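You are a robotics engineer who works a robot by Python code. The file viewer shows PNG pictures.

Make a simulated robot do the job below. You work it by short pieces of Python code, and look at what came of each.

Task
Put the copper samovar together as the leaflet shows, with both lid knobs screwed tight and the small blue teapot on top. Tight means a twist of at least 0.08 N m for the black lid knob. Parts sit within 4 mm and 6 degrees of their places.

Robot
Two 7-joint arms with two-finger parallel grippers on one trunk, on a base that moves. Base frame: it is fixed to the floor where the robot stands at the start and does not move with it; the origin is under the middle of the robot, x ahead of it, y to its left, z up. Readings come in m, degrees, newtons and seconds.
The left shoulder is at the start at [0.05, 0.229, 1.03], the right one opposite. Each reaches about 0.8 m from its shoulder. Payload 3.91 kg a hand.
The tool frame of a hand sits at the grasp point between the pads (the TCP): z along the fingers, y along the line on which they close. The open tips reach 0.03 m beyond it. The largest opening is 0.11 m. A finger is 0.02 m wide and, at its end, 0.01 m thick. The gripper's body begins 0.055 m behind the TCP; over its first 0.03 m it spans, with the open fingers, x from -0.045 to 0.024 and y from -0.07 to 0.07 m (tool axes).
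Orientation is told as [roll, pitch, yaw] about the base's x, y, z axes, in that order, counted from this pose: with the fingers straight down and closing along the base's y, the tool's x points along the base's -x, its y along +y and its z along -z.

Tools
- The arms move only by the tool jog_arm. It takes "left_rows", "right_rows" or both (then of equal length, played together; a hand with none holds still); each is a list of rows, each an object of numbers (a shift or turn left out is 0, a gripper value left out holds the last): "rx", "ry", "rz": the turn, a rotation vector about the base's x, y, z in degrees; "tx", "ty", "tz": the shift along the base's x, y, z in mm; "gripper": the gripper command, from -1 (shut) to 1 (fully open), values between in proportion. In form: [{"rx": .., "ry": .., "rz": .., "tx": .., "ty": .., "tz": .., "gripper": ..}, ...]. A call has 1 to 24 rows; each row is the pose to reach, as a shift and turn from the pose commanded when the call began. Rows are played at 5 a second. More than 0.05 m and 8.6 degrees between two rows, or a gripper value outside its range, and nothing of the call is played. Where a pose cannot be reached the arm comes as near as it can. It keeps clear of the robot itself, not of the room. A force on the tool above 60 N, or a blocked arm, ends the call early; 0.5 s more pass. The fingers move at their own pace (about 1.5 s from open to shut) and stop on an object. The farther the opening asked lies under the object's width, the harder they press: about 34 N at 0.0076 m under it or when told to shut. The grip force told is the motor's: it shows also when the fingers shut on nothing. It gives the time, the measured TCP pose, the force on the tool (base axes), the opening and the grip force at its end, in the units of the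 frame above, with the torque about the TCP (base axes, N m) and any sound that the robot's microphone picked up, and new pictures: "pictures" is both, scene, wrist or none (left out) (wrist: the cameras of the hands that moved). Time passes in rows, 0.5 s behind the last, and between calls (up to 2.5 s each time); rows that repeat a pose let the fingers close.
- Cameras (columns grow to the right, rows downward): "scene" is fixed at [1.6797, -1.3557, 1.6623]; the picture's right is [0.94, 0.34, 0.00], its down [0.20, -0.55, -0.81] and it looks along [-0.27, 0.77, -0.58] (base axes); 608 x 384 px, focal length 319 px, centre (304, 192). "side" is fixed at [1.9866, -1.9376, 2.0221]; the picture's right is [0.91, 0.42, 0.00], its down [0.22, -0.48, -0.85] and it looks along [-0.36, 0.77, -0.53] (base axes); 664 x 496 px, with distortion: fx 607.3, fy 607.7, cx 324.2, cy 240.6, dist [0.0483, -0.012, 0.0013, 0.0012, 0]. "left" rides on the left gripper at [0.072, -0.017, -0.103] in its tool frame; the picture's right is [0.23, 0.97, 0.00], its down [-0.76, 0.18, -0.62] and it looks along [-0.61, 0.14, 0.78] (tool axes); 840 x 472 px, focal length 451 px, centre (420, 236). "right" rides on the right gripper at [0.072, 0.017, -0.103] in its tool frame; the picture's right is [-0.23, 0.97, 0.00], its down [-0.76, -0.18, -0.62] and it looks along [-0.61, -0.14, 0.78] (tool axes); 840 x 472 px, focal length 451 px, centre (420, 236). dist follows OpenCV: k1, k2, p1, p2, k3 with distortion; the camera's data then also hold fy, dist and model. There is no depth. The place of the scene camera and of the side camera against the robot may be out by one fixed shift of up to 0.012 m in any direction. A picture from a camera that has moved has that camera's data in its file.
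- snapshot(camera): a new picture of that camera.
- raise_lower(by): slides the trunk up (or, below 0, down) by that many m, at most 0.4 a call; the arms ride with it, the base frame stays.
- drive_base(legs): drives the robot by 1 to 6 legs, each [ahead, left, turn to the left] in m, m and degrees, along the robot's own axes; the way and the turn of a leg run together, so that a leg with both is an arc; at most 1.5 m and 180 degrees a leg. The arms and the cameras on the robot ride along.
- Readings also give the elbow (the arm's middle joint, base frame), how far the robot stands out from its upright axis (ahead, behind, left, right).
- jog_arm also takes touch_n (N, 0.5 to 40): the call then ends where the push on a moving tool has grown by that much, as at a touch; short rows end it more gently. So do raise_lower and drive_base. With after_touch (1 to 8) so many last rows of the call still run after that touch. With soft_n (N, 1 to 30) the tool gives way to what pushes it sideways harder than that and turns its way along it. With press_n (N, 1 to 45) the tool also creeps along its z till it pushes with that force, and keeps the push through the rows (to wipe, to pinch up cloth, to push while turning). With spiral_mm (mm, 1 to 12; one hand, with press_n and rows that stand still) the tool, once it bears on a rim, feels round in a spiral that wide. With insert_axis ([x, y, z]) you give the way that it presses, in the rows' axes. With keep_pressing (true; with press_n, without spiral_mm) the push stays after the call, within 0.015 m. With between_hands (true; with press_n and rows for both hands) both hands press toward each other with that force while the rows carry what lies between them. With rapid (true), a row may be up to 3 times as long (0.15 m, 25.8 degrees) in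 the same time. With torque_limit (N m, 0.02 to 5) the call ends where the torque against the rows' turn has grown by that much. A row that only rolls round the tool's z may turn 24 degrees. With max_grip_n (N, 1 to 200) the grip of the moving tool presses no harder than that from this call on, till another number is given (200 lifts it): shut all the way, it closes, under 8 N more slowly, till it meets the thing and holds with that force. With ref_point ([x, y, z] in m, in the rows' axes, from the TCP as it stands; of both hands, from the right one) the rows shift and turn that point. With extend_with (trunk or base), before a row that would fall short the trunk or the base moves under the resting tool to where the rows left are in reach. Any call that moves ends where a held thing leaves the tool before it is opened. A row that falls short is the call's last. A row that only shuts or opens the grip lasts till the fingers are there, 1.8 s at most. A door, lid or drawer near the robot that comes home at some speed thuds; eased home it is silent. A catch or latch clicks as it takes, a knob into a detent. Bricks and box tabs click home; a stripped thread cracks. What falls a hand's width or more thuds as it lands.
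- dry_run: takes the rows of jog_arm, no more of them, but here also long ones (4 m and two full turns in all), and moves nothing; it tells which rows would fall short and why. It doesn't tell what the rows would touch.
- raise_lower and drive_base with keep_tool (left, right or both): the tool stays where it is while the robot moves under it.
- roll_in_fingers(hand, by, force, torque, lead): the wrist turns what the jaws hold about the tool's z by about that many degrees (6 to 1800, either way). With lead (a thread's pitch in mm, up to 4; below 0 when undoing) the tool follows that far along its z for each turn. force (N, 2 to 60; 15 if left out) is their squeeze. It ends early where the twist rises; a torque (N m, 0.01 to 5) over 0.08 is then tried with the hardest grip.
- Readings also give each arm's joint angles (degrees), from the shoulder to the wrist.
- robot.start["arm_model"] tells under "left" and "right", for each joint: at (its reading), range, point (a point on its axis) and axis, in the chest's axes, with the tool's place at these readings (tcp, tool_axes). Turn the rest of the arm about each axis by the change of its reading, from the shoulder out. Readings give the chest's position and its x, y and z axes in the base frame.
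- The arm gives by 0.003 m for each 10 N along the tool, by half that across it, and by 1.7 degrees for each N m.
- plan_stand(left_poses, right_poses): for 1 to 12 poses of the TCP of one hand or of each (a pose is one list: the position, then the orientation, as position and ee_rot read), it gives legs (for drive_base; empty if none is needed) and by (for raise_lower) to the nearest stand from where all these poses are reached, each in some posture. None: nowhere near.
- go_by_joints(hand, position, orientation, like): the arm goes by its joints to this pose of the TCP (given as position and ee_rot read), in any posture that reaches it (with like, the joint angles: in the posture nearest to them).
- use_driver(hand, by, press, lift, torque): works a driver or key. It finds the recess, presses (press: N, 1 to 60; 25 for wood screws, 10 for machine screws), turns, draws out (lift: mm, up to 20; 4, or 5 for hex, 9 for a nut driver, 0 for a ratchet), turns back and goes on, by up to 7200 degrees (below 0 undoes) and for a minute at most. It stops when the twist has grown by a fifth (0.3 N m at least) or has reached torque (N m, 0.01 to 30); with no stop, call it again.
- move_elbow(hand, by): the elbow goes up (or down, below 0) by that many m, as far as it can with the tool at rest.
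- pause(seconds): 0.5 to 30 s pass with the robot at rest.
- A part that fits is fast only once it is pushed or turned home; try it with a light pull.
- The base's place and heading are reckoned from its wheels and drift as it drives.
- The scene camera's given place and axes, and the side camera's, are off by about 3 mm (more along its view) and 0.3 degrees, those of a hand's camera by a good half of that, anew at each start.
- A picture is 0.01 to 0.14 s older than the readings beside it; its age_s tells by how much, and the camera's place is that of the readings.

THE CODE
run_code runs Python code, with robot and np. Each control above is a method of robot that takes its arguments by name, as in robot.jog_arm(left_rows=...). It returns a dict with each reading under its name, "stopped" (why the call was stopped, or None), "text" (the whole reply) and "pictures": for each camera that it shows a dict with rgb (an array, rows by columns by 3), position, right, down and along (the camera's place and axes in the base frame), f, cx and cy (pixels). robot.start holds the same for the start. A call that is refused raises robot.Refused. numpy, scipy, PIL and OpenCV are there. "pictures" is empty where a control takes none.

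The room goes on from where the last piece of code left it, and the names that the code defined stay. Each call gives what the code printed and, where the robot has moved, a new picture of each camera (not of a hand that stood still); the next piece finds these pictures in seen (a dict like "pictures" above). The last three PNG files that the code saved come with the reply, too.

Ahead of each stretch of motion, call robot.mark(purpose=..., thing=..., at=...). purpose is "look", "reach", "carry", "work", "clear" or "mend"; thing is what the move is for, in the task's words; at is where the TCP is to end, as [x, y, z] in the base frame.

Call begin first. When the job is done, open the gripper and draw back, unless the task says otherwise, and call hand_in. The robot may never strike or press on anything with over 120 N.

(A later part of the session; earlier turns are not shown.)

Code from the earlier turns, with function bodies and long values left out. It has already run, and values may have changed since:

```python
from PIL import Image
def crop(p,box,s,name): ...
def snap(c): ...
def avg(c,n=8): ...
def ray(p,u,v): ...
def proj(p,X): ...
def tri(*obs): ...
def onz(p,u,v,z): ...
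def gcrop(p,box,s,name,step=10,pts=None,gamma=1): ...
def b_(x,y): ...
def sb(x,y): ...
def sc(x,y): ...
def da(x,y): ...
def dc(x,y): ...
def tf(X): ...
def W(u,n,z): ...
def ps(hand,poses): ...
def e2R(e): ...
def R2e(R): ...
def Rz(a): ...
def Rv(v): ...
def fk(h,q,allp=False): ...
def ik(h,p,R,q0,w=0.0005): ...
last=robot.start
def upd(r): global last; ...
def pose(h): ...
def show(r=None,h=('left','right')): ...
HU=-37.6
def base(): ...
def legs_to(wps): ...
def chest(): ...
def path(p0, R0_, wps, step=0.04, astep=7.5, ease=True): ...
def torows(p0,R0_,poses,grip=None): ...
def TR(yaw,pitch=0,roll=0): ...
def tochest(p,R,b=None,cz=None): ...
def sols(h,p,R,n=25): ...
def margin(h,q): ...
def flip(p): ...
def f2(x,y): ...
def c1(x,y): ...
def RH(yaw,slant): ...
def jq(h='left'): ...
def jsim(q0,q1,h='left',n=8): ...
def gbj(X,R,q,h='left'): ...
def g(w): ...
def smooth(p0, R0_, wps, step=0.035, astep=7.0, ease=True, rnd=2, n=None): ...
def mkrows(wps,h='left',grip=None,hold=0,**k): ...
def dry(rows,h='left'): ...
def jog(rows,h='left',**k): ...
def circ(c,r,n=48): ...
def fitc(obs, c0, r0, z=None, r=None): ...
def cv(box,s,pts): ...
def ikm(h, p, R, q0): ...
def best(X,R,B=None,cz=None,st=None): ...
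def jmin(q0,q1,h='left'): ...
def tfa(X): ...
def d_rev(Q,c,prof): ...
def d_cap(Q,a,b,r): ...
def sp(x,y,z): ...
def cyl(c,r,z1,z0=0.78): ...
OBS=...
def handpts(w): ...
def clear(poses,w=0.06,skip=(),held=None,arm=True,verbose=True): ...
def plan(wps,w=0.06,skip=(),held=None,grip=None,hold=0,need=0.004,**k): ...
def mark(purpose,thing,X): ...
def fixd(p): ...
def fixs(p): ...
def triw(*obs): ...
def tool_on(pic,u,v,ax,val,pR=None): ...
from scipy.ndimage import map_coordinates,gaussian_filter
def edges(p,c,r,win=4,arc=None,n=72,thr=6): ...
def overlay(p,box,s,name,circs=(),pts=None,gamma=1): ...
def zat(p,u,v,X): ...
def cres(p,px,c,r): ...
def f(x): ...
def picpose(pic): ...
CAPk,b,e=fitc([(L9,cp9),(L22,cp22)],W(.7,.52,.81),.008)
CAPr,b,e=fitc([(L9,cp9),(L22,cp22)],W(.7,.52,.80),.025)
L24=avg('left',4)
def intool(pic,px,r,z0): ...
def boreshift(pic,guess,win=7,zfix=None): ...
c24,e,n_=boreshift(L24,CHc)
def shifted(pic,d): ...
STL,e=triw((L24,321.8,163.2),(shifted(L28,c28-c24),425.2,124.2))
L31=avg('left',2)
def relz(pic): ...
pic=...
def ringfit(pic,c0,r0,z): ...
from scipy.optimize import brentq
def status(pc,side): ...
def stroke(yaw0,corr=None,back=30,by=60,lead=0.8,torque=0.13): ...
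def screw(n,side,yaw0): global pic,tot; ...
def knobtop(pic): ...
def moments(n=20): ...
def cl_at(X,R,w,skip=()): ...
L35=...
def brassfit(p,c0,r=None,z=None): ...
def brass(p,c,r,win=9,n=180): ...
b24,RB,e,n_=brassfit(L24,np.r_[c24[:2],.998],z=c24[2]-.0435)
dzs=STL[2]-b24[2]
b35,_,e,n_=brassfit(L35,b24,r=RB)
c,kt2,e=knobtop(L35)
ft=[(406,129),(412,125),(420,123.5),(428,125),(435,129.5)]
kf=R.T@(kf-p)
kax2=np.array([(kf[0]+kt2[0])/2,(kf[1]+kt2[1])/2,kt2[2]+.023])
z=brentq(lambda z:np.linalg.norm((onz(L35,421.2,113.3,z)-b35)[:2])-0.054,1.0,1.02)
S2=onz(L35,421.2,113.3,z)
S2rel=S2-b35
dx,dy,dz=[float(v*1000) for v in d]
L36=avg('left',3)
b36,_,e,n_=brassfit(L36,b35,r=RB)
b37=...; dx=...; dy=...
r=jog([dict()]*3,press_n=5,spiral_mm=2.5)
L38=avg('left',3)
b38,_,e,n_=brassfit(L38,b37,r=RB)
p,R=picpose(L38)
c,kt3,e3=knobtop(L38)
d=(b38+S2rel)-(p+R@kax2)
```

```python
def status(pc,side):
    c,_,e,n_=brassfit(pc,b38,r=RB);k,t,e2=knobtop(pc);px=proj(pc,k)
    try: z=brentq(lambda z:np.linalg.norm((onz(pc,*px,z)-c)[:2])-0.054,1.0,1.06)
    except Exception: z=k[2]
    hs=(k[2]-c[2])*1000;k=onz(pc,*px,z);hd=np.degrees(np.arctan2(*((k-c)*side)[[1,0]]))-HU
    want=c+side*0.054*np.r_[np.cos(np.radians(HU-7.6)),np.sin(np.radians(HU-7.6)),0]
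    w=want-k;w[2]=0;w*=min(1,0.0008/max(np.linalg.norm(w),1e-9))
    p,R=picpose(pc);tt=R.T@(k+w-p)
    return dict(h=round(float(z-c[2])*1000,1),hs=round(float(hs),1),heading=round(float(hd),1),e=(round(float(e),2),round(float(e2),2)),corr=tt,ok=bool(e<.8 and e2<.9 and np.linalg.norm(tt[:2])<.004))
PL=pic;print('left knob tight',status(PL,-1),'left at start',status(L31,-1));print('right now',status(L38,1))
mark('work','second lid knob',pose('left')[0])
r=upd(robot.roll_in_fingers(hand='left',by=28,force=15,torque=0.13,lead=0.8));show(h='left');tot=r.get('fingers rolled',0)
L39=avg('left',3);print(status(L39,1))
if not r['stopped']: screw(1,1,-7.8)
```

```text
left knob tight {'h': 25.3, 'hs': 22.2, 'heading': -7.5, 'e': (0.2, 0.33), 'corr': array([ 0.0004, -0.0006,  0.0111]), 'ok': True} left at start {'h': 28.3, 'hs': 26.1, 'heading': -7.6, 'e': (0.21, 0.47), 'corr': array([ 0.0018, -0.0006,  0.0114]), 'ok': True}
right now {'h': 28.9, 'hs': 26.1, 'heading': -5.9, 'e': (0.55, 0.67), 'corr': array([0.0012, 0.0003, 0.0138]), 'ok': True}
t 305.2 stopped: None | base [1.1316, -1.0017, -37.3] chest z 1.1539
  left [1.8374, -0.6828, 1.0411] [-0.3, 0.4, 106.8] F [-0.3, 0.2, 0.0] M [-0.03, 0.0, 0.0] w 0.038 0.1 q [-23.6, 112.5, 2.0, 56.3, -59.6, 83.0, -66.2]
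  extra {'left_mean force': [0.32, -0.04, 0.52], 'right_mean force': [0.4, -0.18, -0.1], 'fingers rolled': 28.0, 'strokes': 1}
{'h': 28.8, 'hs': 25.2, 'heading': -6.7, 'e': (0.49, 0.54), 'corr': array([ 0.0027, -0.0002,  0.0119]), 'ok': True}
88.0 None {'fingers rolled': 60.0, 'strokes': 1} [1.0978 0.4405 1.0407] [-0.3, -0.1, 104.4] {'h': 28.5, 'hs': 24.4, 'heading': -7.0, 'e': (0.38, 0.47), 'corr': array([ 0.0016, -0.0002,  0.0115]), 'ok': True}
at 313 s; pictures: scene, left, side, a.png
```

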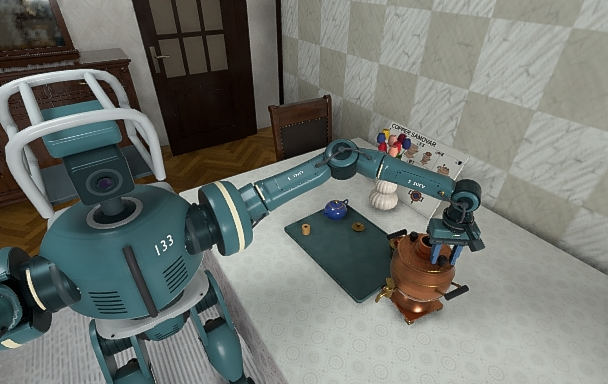

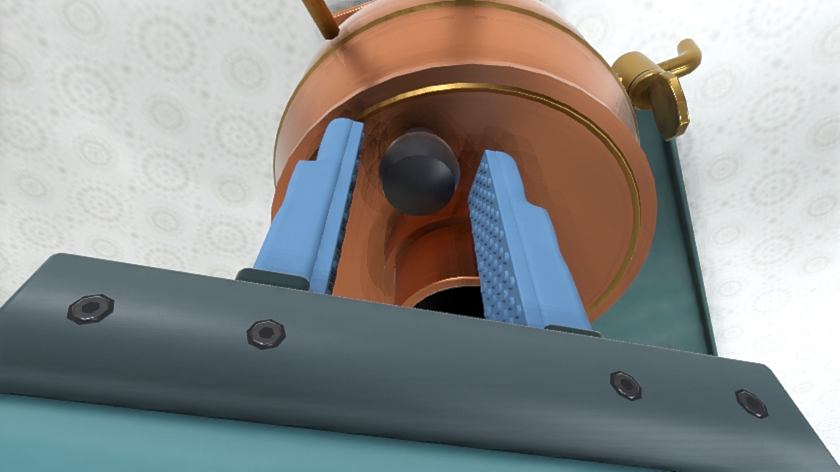

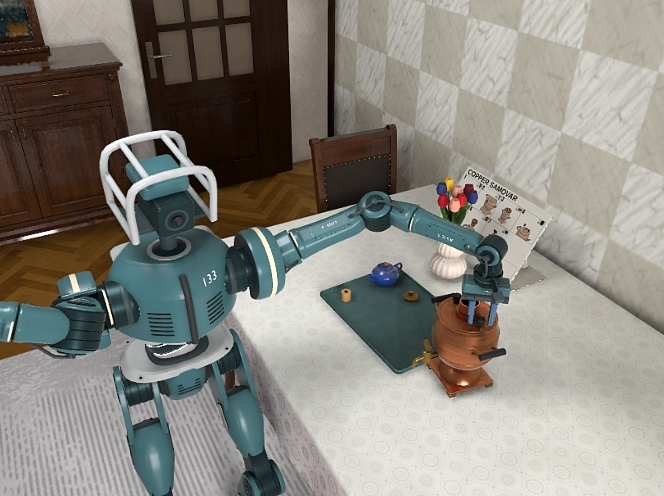

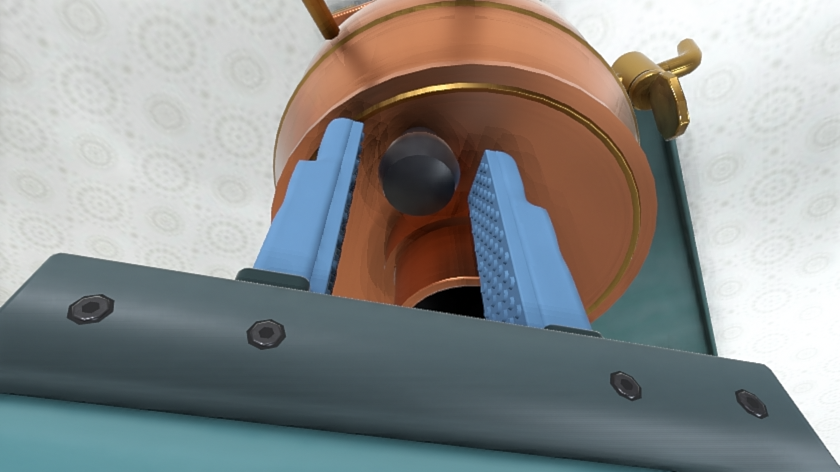

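```python
def quick(n=2,yaw0=-7.8,shift=None):
    p,R=pose('left');cur=(R2e(R)[2]-HU-180-yaw0+180)%360-180;hi,lo=31-cur,-31-cur;rows=[];b={}
    if shift is not None: b=dict(tx=float(shift[0]),ty=float(shift[1]),tz=float(shift[2]))
    a=0.
    for k in range(n):
        if k==0 and shift is not None: rows.append(dict(b,rz=4.,gripper=g(0.034)));a=4.
        rows+=[dict(b,rz=float(a+(hi-a)*f),gripper=g(0.034)) for f in(1/3,2/3,1,1)]
        rows+=[dict(b,rz=float(hi),gripper=g(0.0215))]
        rows+=[dict(b,rz=float(hi+(lo-hi)*f),gripper=g(0.0215)) for f in(1/3,2/3,1,1)]
        rows+=[dict(b,rz=float(lo),gripper=g(0.034))];a=lo
    return upd(robot.jog_arm(left_rows=rows))
mark('work','second lid knob',pose('left')[0])
for i in range(3):
    t0=last['time_s'];r=quick(shift=[0,0,-1.5] if i==0 else None);tot+=124
    pic=avg('left',3);st=status(pic,1);print(tot,round(r['time_s']-t0,1),r['stopped'],tfa(pose('left')[0])[0],r['left_ee_rot'],st,knobtop(pic)[1])
    if r['stopped']: break
Image.fromarray(pic['rgb']).save('a.png')
```

```text
212.0 5.6 None [1.0966 0.441  1.0387] [-0.2, -0.1, 103.3] {'h': 28.5, 'hs': 23.9, 'heading': -7.4, 'e': (0.35, 0.42), 'corr': array([ 0.0017, -0.0005,  0.0097]), 'ok': True} [-0.0012 -0.      0.0143]
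336.0 5.5 None [1.0962 0.4408 1.0387] [-0.3, 0.1, 103.8] {'h': 28.0, 'hs': 23.6, 'heading': -7.5, 'e': (0.35, 0.5), 'corr': array([ 0.0017, -0.0007,  0.01  ]), 'ok': True} [-0.0011 -0.0002  0.0143]
460.0 5.5 None [1.0967 0.4408 1.0386] [-0.3, -0.1, 103.4] {'h': 27.8, 'hs': 23.6, 'heading': -7.2, 'e': (0.38, 0.5), 'corr': array([ 0.0015, -0.0003,  0.0102]), 'ok': True} [-0.0014  0.      0.0144]
at 329 s; pictures: scene, left, side, a.png
```

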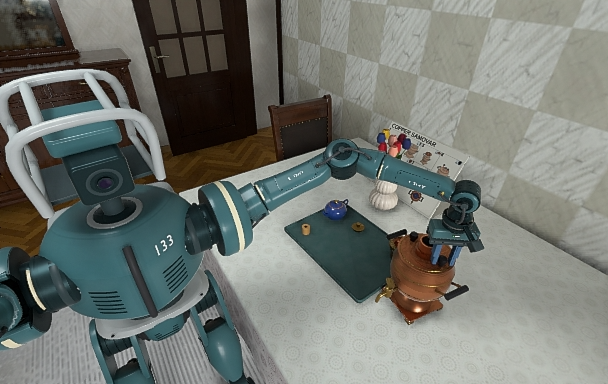

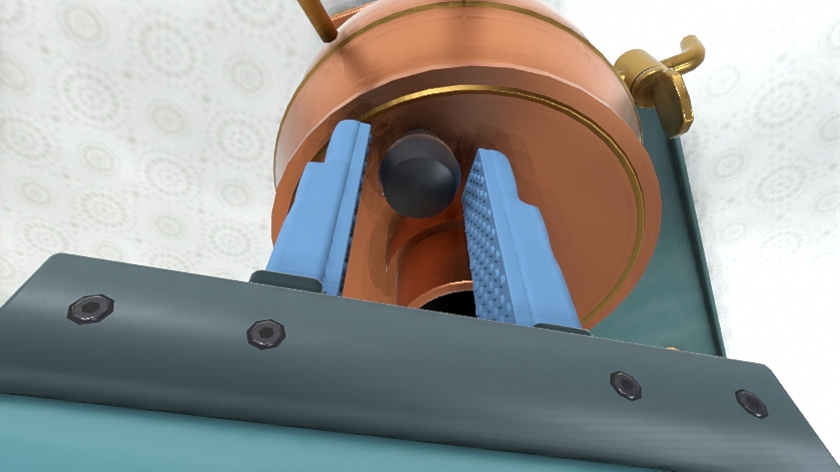

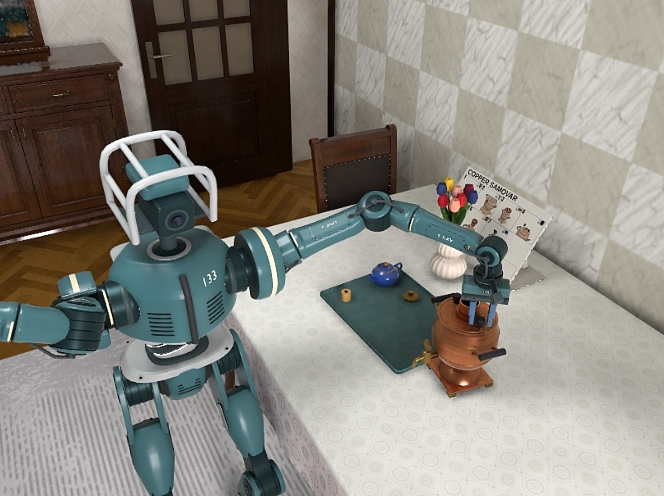

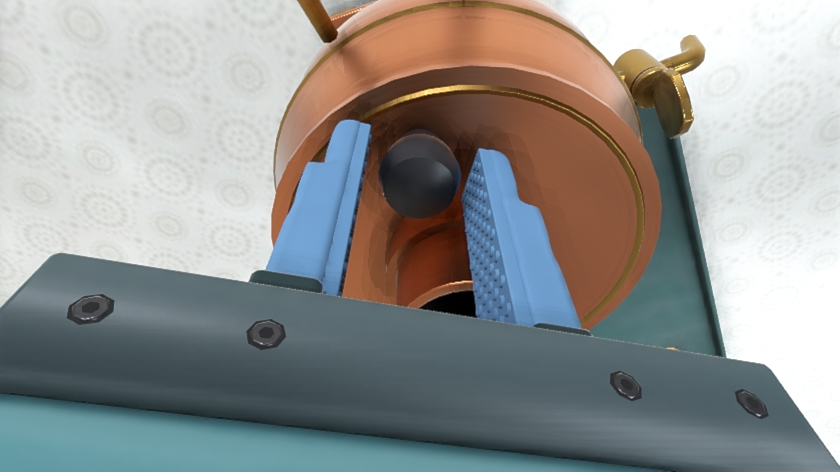

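```python
mark('work','second lid knob',pose('left')[0])
for i in range(5):
    r=quick(shift=[0,0,-1.5] if i==2 else None);tot+=124
    pic=avg('left',3);st=status(pic,1);print(tot,r['stopped'],tfa(pose('left')[0])[0],r['left_ee_rot'],st,knobtop(pic)[1])
    if r['stopped'] or st['h']<26.6 or abs(st['heading']+7.6)>3: break
Image.fromarray(pic['rgb']).save('a.png')
```

```text
584.0 None [1.0969 0.4407 1.0386] [-0.2, 0.0, 103.7] {'h': 27.5, 'hs': 23.5, 'heading': -7.4, 'e': (0.51, 0.45), 'corr': array([ 0.0014, -0.0005,  0.0105]), 'ok': True} [-0.0012 -0.0001  0.0145]
708.0 None [1.0968 0.4409 1.0391] [-0.2, -0.1, 103.7] {'h': 27.2, 'hs': 23.0, 'heading': -7.3, 'e': (0.5, 0.42), 'corr': array([ 0.0013, -0.0005,  0.0115]), 'ok': True} [-0.0014 -0.0001  0.0157]
832.0 None [1.0965 0.4404 1.0369] [-0.1, -0.1, 103.8] {'h': 27.1, 'hs': 23.1, 'heading': -7.8, 'e': (0.46, 0.39), 'corr': array([ 0.0015, -0.0008,  0.0096]), 'ok': True} [-0.0009 -0.0001  0.0136]
956.0 None [1.0966 0.4401 1.037 ] [-0.4, 0.1, 103.3] {'h': 26.9, 'hs': 22.8, 'heading': -7.7, 'e': (0.45, 0.47), 'corr': array([ 0.001 , -0.0008,  0.0101]), 'ok': True} [-0.0014 -0.0001  0.0141]
1080.0 None [1.0968 0.44   1.037 ] [-0.3, 0.0, 103.9] {'h': 26.5, 'hs': 22.1, 'heading': -8.0, 'e': (0.3, 0.42), 'corr': array([ 0.0011, -0.001 ,  0.0099]), 'ok': True} [-0.0015 -0.0001  0.0144]
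at 357 s; pictures: scene, side, a.png
```

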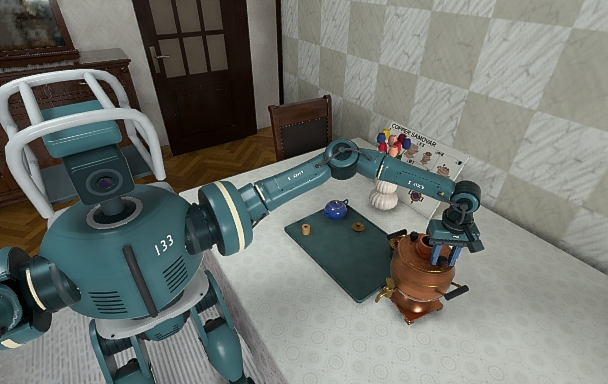

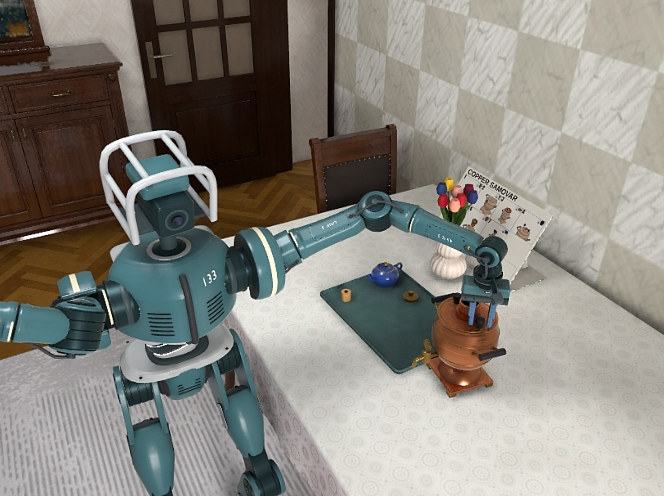

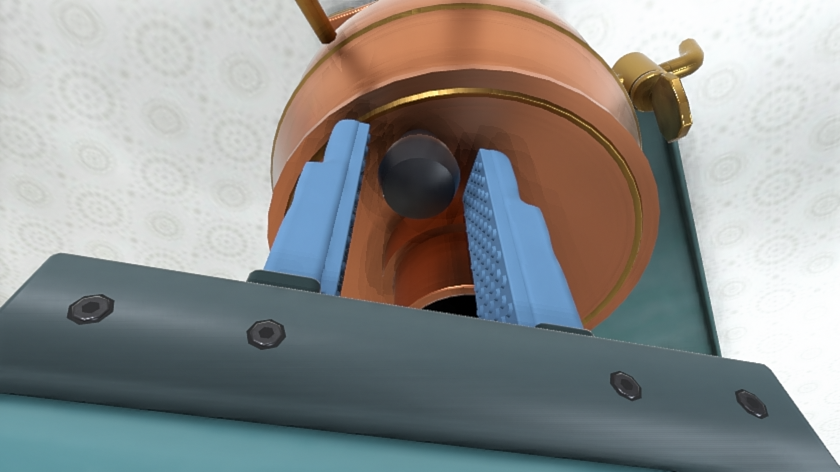

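```python
mark('work','second lid knob',pose('left')[0])
for i in range(8):
    r=stroke(-7.8,None);tot+=r.get('fingers rolled',0)
    pic=avg('left',3);st=status(pic,1);ex={k:v for k,v in r.items() if k not in robot.start and 'mean' not in k}
    print(tot,r['stopped'],ex,tfa(pose('left')[0])[0],r['left_ee_rot'],st)
    if r['stopped'] or r.get('fingers rolled',0)<58 or len(ex)>2: print(r['text'][-200:]);break
Image.fromarray(pic['rgb']).save('a.png')
```

```text
1140.0 None {'fingers rolled': 60.0, 'strokes': 1} [1.096  0.4408 1.0373] [-0.3, -0.1, 104.6] {'h': 26.2, 'hs': 21.9, 'heading': -7.5, 'e': (0.37, 0.6), 'corr': array([ 0.0012, -0.0007,  0.0107]), 'ok': True}
1200.0 None {'fingers rolled': 60.0, 'strokes': 1} [1.0984 0.4398 1.0379] [0.1, -0.5, 104.6] {'h': 26.2, 'hs': 22.4, 'heading': -7.4, 'e': (0.33, 0.48), 'corr': array([ 0.001 , -0.0005,  0.0104]), 'ok': True}
1260.0 None {'fingers rolled': 60.0, 'strokes': 1} [1.0984 0.4397 1.038 ] [0.3, -0.2, 104.4] {'h': 25.9, 'hs': 22.0, 'heading': -7.8, 'e': (0.33, 0.55), 'corr': array([ 0.0008, -0.0008,  0.0107]), 'ok': True}
1320.0 None {'fingers rolled': 60.0, 'strokes': 1} [1.0984 0.4398 1.0376] [0.3, 0.1, 104.7] {'h': 25.9, 'hs': 21.7, 'heading': -7.8, 'e': (0.32, 0.51), 'corr': array([ 0.0009, -0.0008,  0.0102]), 'ok': True}
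1380.0 None {'fingers rolled': 60.0, 'strokes': 1} [1.0969 0.4398 1.0364] [0.1, 0.2, 104.8] {'h': 25.9, 'hs': 22.0, 'heading': -7.3, 'e': (0.38, 0.38), 'corr': array([ 0.0016, -0.0005,  0.0109]), 'ok': True}
1421.0 the twist at the wrist rose to the torque asked for {'fingers rolled': 41.0, 'strokes': 2} [1.0982 0.4389 1.0363] [-0.3, -0.1, 149.3] {'h': 26.0, 'hs': 21.7, 'heading': -6.0, 'e': (0.4, 0.59), 'corr': array([ 0.0009, -0.0001,  0.0106]), 'ok': True}
tion: [1.1325, -1.0031, 1.154]
chest axes: [[0.7952, -0.6064, 0.0], [0.6064, 0.7952, 0.0], [0.0, 0.0, 1.0]]
fingers rolled: 41.0
strokes: 2
stopped: the twist at the wrist rose to the torque asked for
at 406 s; pictures: scene, left, side, a.png
```

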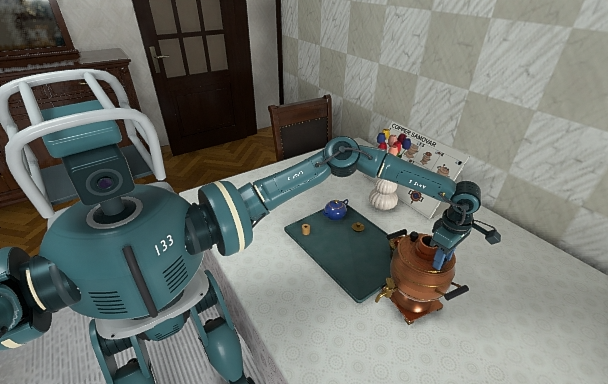

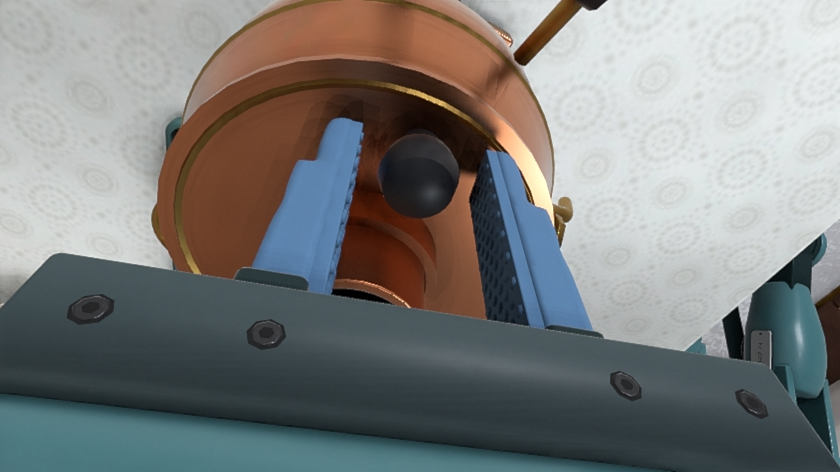

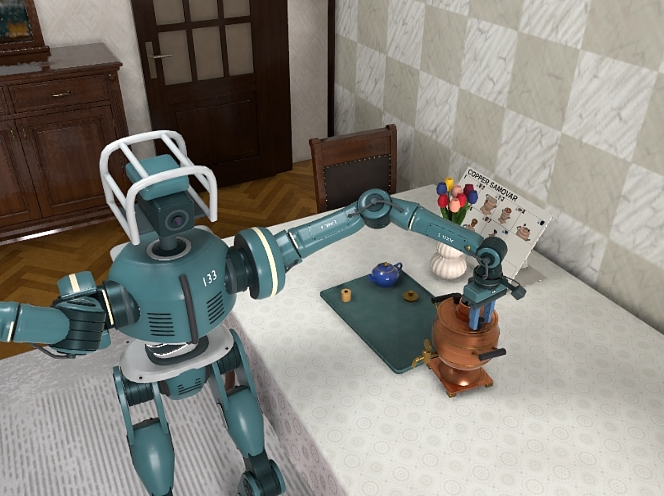

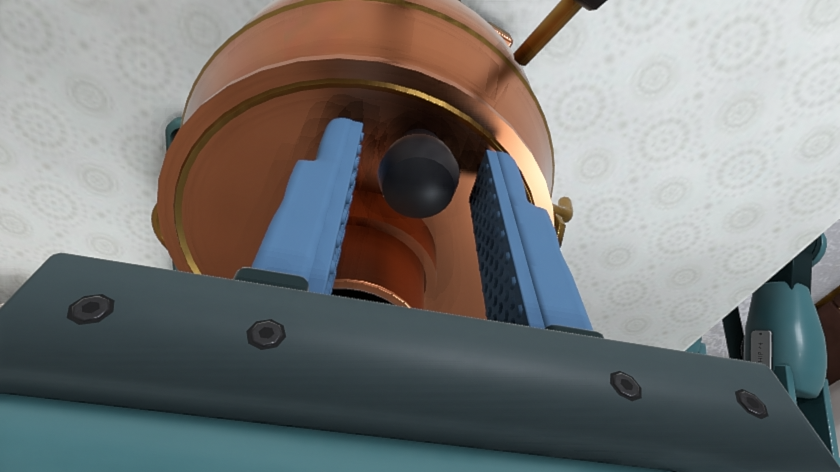

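```python
OBS['knobR']=lambda Q:d_rev(Q,sp(.054,0,0)[:2],[(.008,.998),(.0125,1.01),(.0125,1.022)])
p,R=pose('left');RC=RH(25,90);Xh=np.r_[CAPk[:2],0.875]
wps=[(p+[0,0,.062],R),(W(0.90,0.49,1.095),RH(15,90)),(W(0.73,0.52,1.0),RC),(Xh+[0,0,.03],RC),(Xh,RC)]
rows=plan(wps,w=0.04,grip=g(0.04),step=0.034,need=0.004)
if rows:
    mark('reach','brass cap',np.r_[CAPk[:2],0.833]);jog(rows);L40=avg('left',4)
    overlay(L40,(330,10,520,190),5.5,'a.png',[(CAPk,.008),(CAPr,.0258)],gamma=.8)
```

```text
clearance {'body': (0.01, 1), 'cap': (0.032, 19), 'knobR': (0.008, 1)} q end [  63.  120. -116.   59.  -48.   59.  -52.]
19 rows: every row is in reach
t 410.6 stopped: None | base [1.1316, -1.0017, -37.3] chest z 1.154
  left [1.5693, -0.3741, 0.8755] [-0.1, 0.0, 167.0] F [0.6, 0.2, -0.7] M [-0.01, 0.03, 0.0] w 0.0401 0.0 q [64.8, 120.8, -115.4, 59.4, -50.1, 59.5, -51.5]
  extra {"left joints allow a turn about the tool's z of": [120.0, -260.0]}
  table frame [0.694 0.523 0.876]
at 411 s; pictures: scene, left, side, a.png
```

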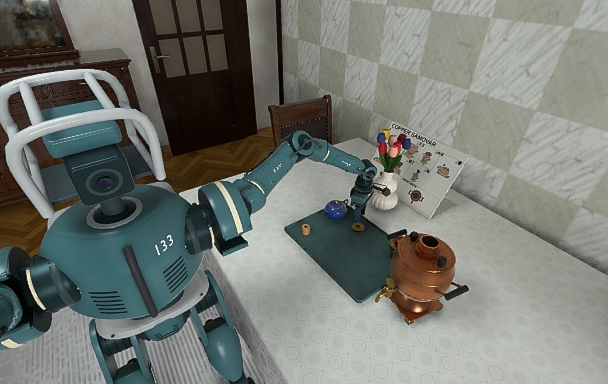

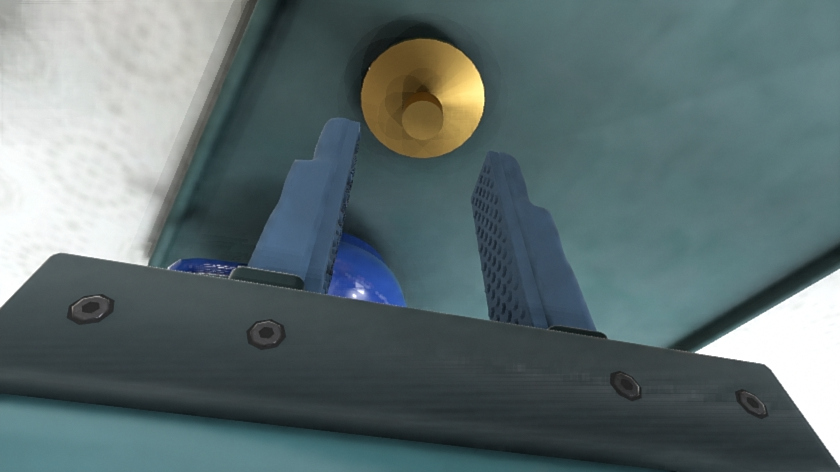

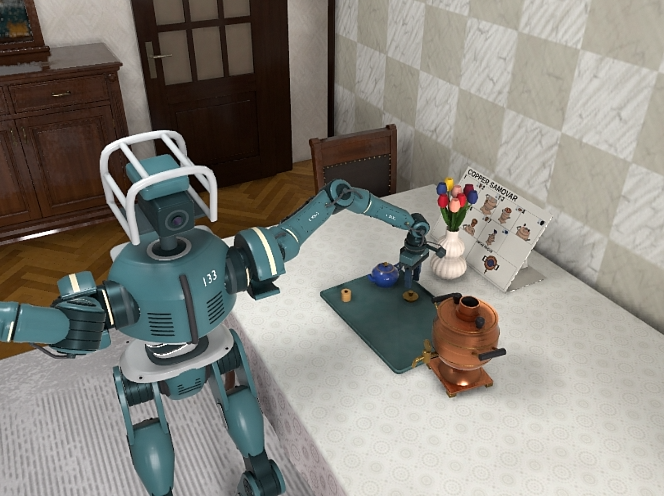

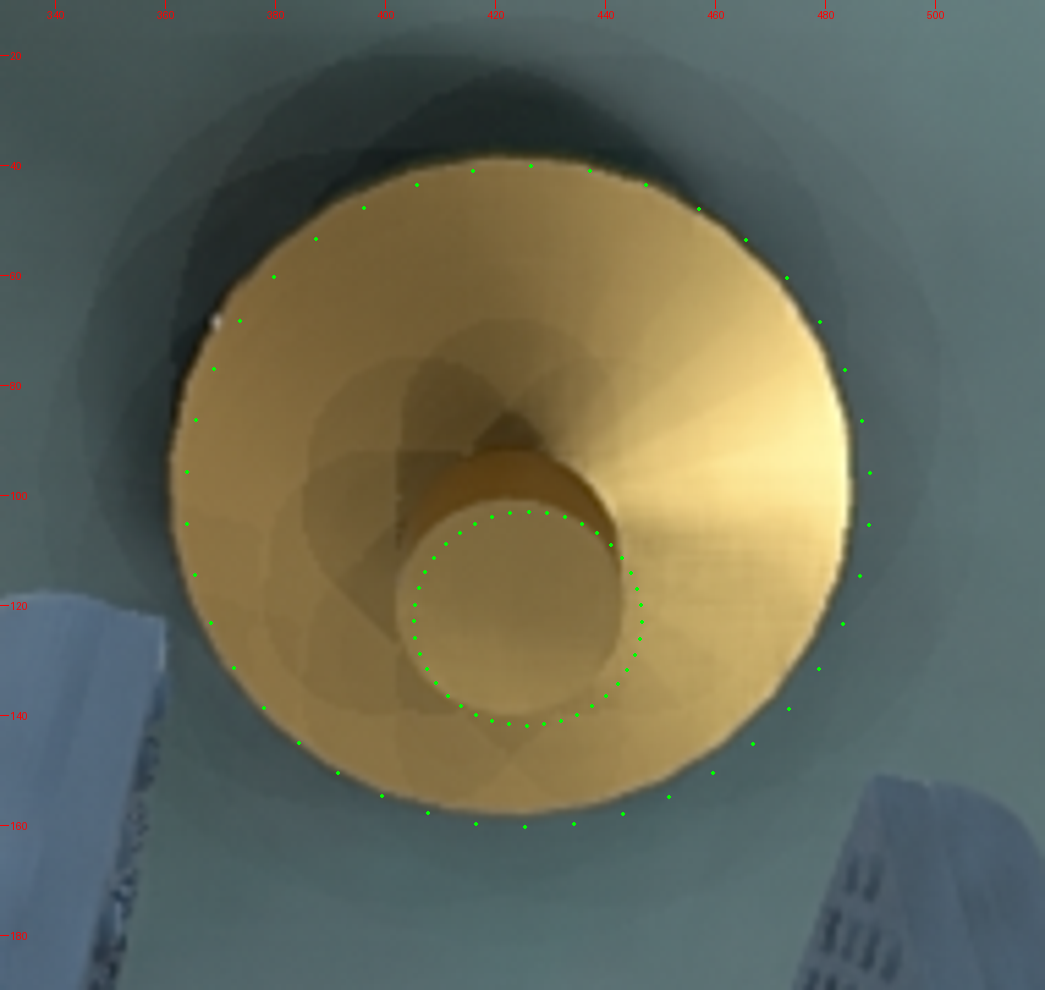

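```python
ec=edges(L40,CAPr,.0258,win=7);Cc,b,e=fitc([(L40,ec)],CAPr,.0258,z=CAPr[2]);print(tfa(Cc),b,e)
Xk=np.r_[Cc[:2],0.8325]
rows=plan([(Xk+[0,0,.016],RC),(Xk,RC)],w=0.034,grip=g(0.034),skip=('cap',),step=0.012,hold=1)
if rows:
    mark('reach','brass cap',Xk);jog(rows);L41=avg('left',3);p,R=picpose(L41)
    c=Cc
    for w in (9,4):
        ec=edges(L41,c,.0258,win=w,arc=lambda a:a[1]<118 or (368<a[0]<462 and a[1]>190));c,b,e=fitc([(L41,ec)],c,.0258,z=Cc[2])
    t=R.T@(c-p);print(t,b,e,len(ec))
    overlay(L41,(320,50,530,260),5,'a.png',[(c,b),(np.r_[c[:2],.8132],.008)],gamma=.8)
    if e<.8 and np.linalg.norm(t[:2])<.005:
        d=R@np.array([t[0],t[1],0])*800;rw=dict(tx=float(d[0]),ty=float(d[1]))
        jog([dict(rw,gripper=g(0.028)),dict(rw,gripper=g(0.028)),dict(rw,gripper=g(0.010)),dict(rw,gripper=g(0.010)),dict(rw,gripper=g(0.010))]);L42=avg('left',3);pC,RCg=pose('left')
```

```text
[[0.6948 0.5249 0.7957]] 0.025494729990250403 0.2620860890600262
clearance {'table': (0.017, 6), 'pot': (0.035, 6)} q end [  73.  117. -126.   55.  -48.   56.  -53.]
7 rows: every row is in reach
t 412.1 stopped: None | base [1.1316, -1.0017, -37.3] chest z 1.154
  left [1.5716, -0.3725, 0.8321] [-0.1, 0.1, 167.5] F [-0.2, -0.2, 0.2] M [-0.01, -0.02, 0.0] w 0.0342 0.1 q [72.3, 116.5, -126.1, 55.0, -47.5, 55.8, -53.1]
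  extra {"left joints allow a turn about the tool's z of": [120.0, -250.0]}
  table frame [0.695 0.526 0.832]
[-0.0011  0.0019  0.0355] 0.025647758332462054 0.3671198162235129 40
t 413.4 stopped: None | base [1.1316, -1.0017, -37.3] chest z 1.154
  left [1.5703, -0.3727, 0.8334] [-0.1, 0.1, 167.5] F [-0.5, -0.3, -0.5] M [-0.03, -0.01, 0.0] w 0.0149 20.2 q [72.0, 116.8, -126.0, 55.5, -47.6, 55.5, -52.9]
  extra {'left_mean force': [0.05, 0.1, 0.02], 'right_mean force': [0.34, 0.11, -0.18], "left joints allow a turn about the tool's z of": [120.0, -250.0]}
  table frame [0.694 0.525 0.833]
at 413 s; pictures: scene, left, side, a.png
```

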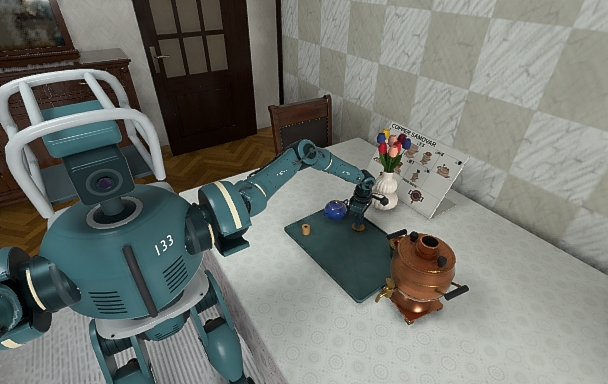

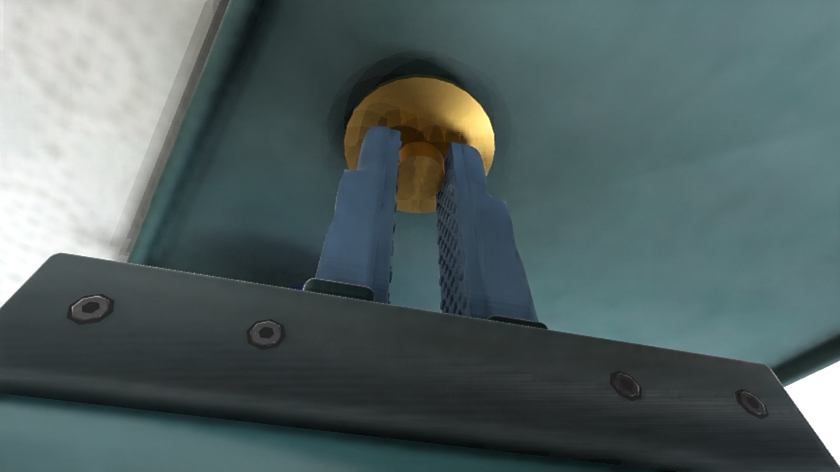

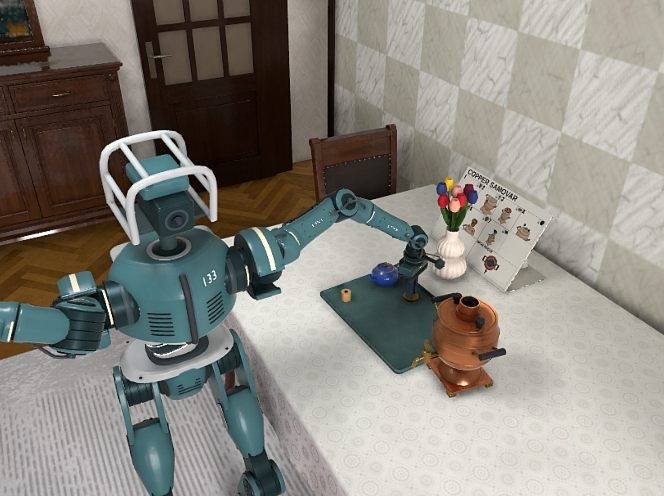

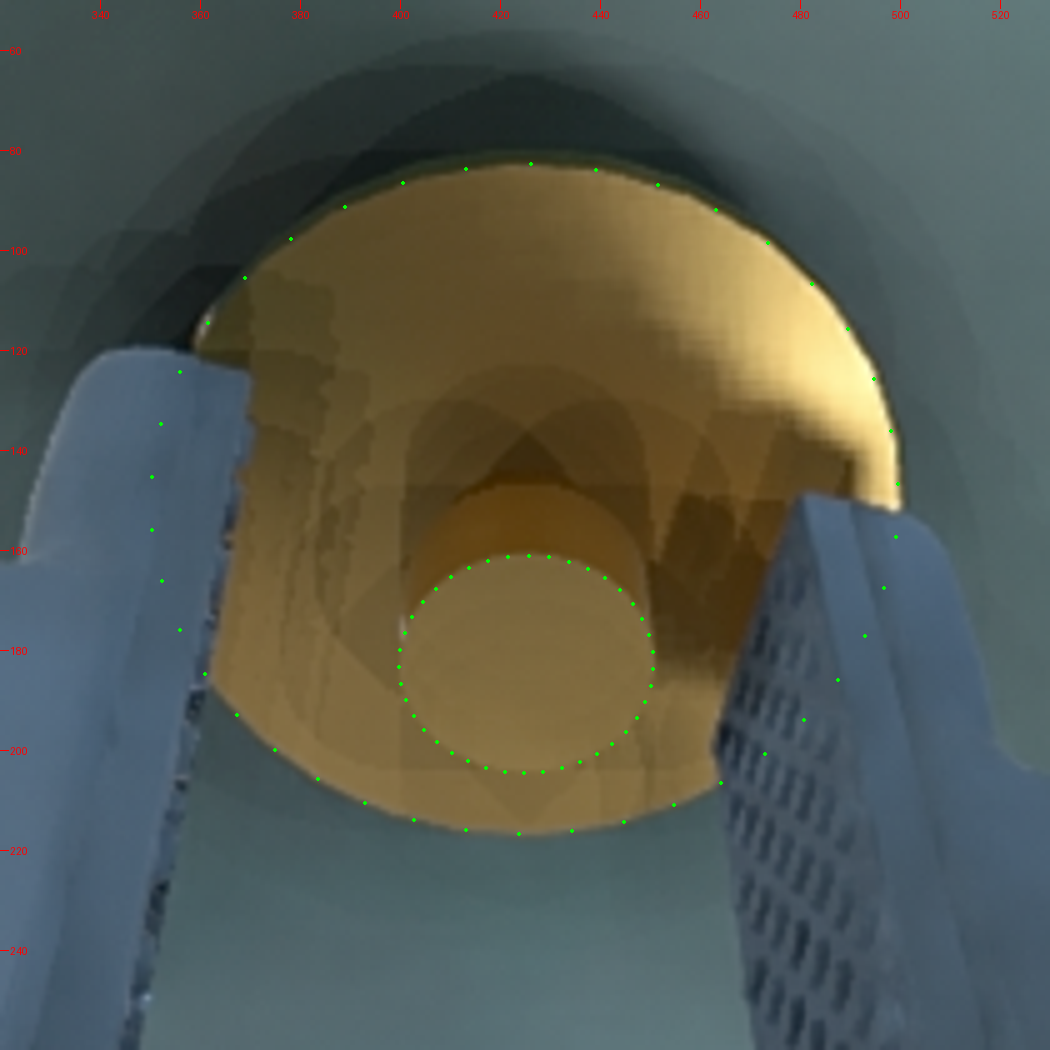

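```python
OBS.pop('cap')
heldC=np.array([[r_*np.cos(t_),r_*np.sin(t_),z] for t_ in np.arange(12)*np.pi/6 for r_,z in((.026,.039),(.022,.0485))])
p,R=pose('left');RC2=RH(35,90);Xh=W(1.046,0.447,1.104)
wps=[(p+[0,0,.05],R),(W(0.77,0.51,1.03),R),(W(0.92,0.475,1.11),RC2),(Xh+[0,0,.004],RC2),(Xh,RC2)]
rows=plan(wps,w=0.015,held=heldC,skip=('table',),step=0.03,need=0.008,hold=1)
if rows:
    mark('carry','brass cap',W(1.046,0.447,1.081));jog(rows);L43=avg('left',4)
    b43,_,e,n_=brassfit(L43,b38,r=RB);print(tfa(b43),e,n_)
    overlay(L43,(300,10,540,240),4.5,'a.png',[(b43+[0,0,.0435],.0226)],gamma=.8)
```

```text
clearance {'body': (0.014, 20), 'pot': (0.038, 1), 'knobL': (0.038, 19), 'knobR': (0.039, 20)} q end [ -7. 123. -23.  60. -47.  84.  -3.]
21 rows: every row is in reach
t 417.9 stopped: None | base [1.1316, -1.0017, -37.3] chest z 1.1539
  left [1.8012, -0.651, 1.1033] [0.1, -0.2, 177.4] F [-0.1, -0.3, -1.0] M [0.01, -0.03, 0.01] w 0.0149 19.8 q [-5.9, 120.8, -19.8, 59.9, -50.4, 85.7, -0.9]
  extra {"left joints allow a turn about the tool's z of": [170.0, -200.0]}
  table frame [1.047 0.445 1.103]
[[1.0436 0.4479 0.9976]] 0.14734119307010263 45
at 418 s; pictures: scene, left, side, a.png
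```

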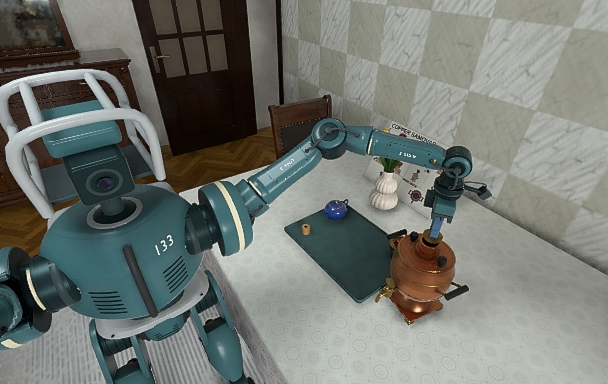

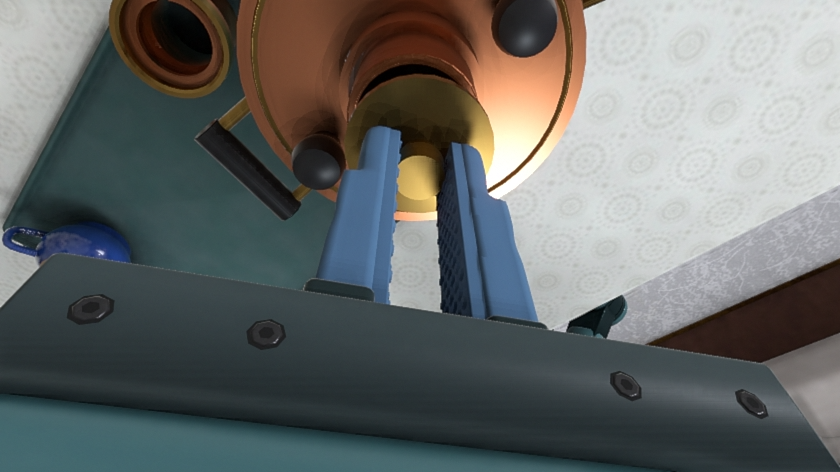

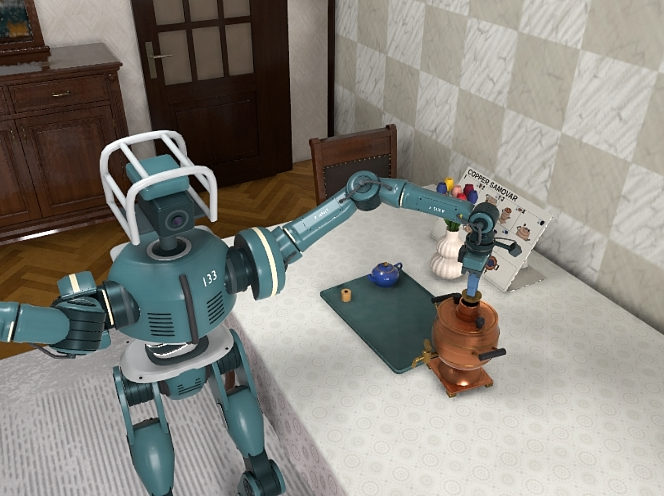

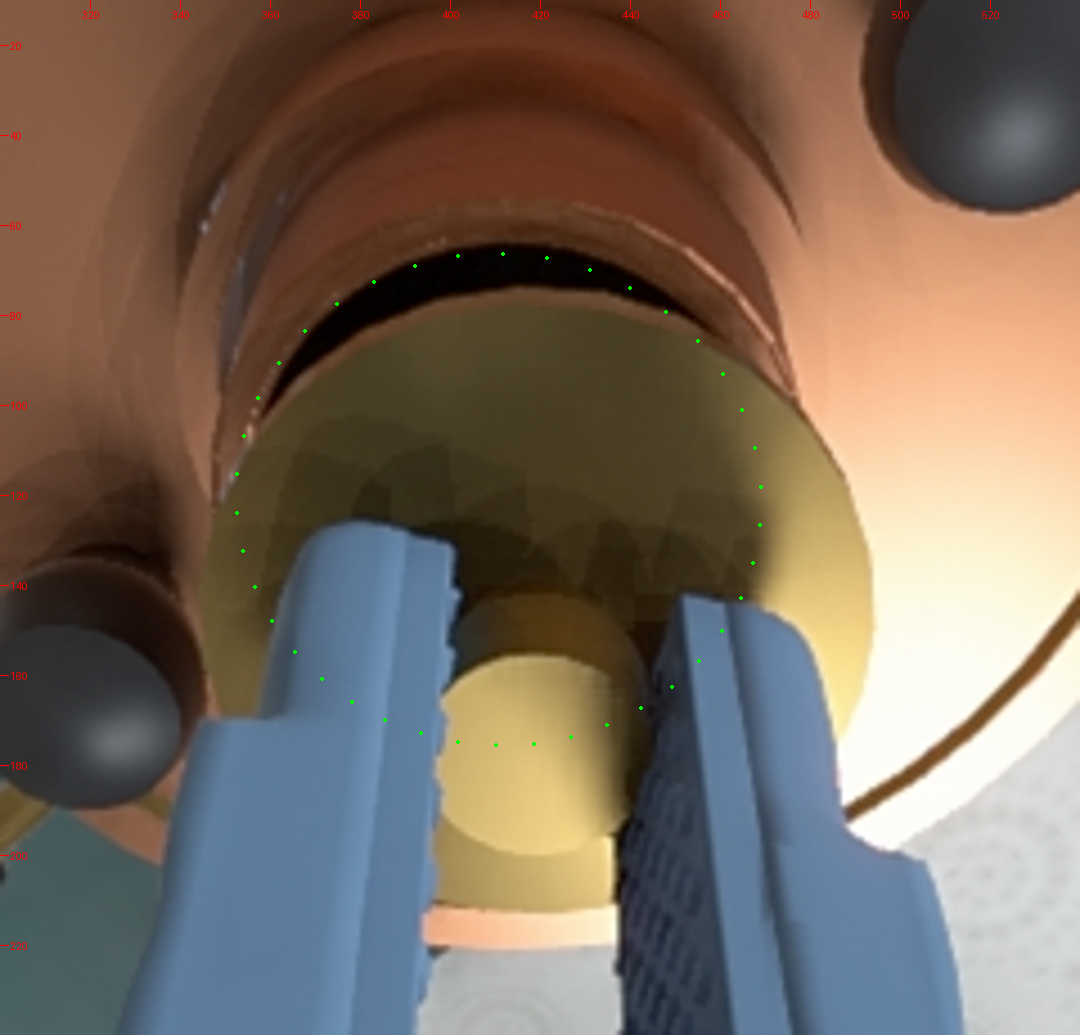

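```python
bx=(300,10)
ba=cv(bx,4.5,[(264,412),(312,337),(400,272),(520,243),(620,266),(705,325)])
c43,b,e=fitc([(L43,ba)],b43+[0,0,.0435],.0226,z=b43[2]+.0435,r=.0226);print('bore',tfa(c43),e)
ca=cv(bx,4.5,[(530,303),(875,610),(204,600),(520,913),(300,388),(780,392)])
p,R=picpose(L43);cc,b,e=fitc([(L43,ca)],p-[0,0,.037],.0256,r=.0256);capT=R.T@(cc-p);print('cap',tfa(cc),e,capT)
ringrel=c43-b43
d=c43-cc;dx,dy=float(d[0]*1000),float(d[1]*1000);dz=float((d[2]+0.011+0.003)*1000);print(dx,dy,dz)
mark('carry','brass cap',np.r_[c43[:2],1.081])
jog([dict(tx=dx*f,ty=dy*f,tz=dz*z) for f,z in[(.7,.3),(1,.7),(1,1),(1,1)]])
L44=avg('left',3);b44,_,e,n_=brassfit(L44,b43,r=RB);p,R=picpose(L44);d=(b44+ringrel)-(p+R@capT);print(e,n_,'left to go',d*1000)
if e<.7 and np.linalg.norm(d[:2])<.004:
    dx,dy=float(d[0]*900),float(d[1]*900)
    jog([dict(tx=dx,ty=dy,tz=0),dict(tx=dx,ty=dy,tz=-.5)]+[dict(tx=dx,ty=dy,tz=-2.-1.6*i) for i in range(12)],touch_n=3.0)
    L45=avg('left',3);b45,_,e,n_=brassfit(L45,b44,r=RB);p,R=picpose(L45);d=(b45+ringrel)-(p+R@capT);print(e,n_,'chimney top minus cap rim top',d*1000)
    gcrop(L45,(300,10,540,240),4.5,'a.png',step=20,gamma=.8)
```

```text
bore [[1.0451 0.4474 1.0411]] 0.3557257988638811
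cap [[1.0474 0.447  1.066 ]] 0.383411655050196 [ 0.0003 -0.0002  0.0356]
-1.6335032018603979 1.7518803249623183 -10.938012355944174
t 418.8 stopped: None | base [1.1316, -1.0017, -37.3] chest z 1.1539
  left [1.7999, -0.649, 1.0932] [0.1, -0.2, 177.4] F [-0.3, -0.9, -0.1] M [0.0, 0.0, 0.03] w 0.0149 20.4 q [-4.7, 120.0, -21.2, 61.3, -51.0, 84.3, -0.6]
  extra {"left joints allow a turn about the tool's z of": [180.0, -200.0]}
  table frame [1.045 0.446 1.093]
0.1475308844626464 43 left to go [  0.0295  -0.8278 -13.5326]
t 421.8 stopped: stopped in row 12 (left hand): the force on the tool changed by as much as was asked; the commanded pose now lies on the row's line, as far along as the tool got | base [1.1316, -1.0017, -37.3] chest z 1.1538
  left [1.8004, -0.6489, 1.0799] [0.1, -0.1, 177.4] F [0.4, 0.2, -0.2] M [0.03, -0.05, 0.0] w 0.0149 20.3 q [-4.5, 119.2, -22.0, 62.6, -51.6, 82.7, 0.0]
  extra {"left joints allow a turn about the tool's z of": [180.0, -200.0], 'stopped in row 12 (left hand)': "the force on the tool changed by as much as was asked; the commanded pose now lies on the row's line, as far along as the tool got"}
  table frame [1.045 0.446 1.08 ]
0.19832794403711607 46 chimney top minus cap rim top [ 0.0886 -0.284  -1.4296]
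at 422 s; pictures: scene, left, side, a.png
```

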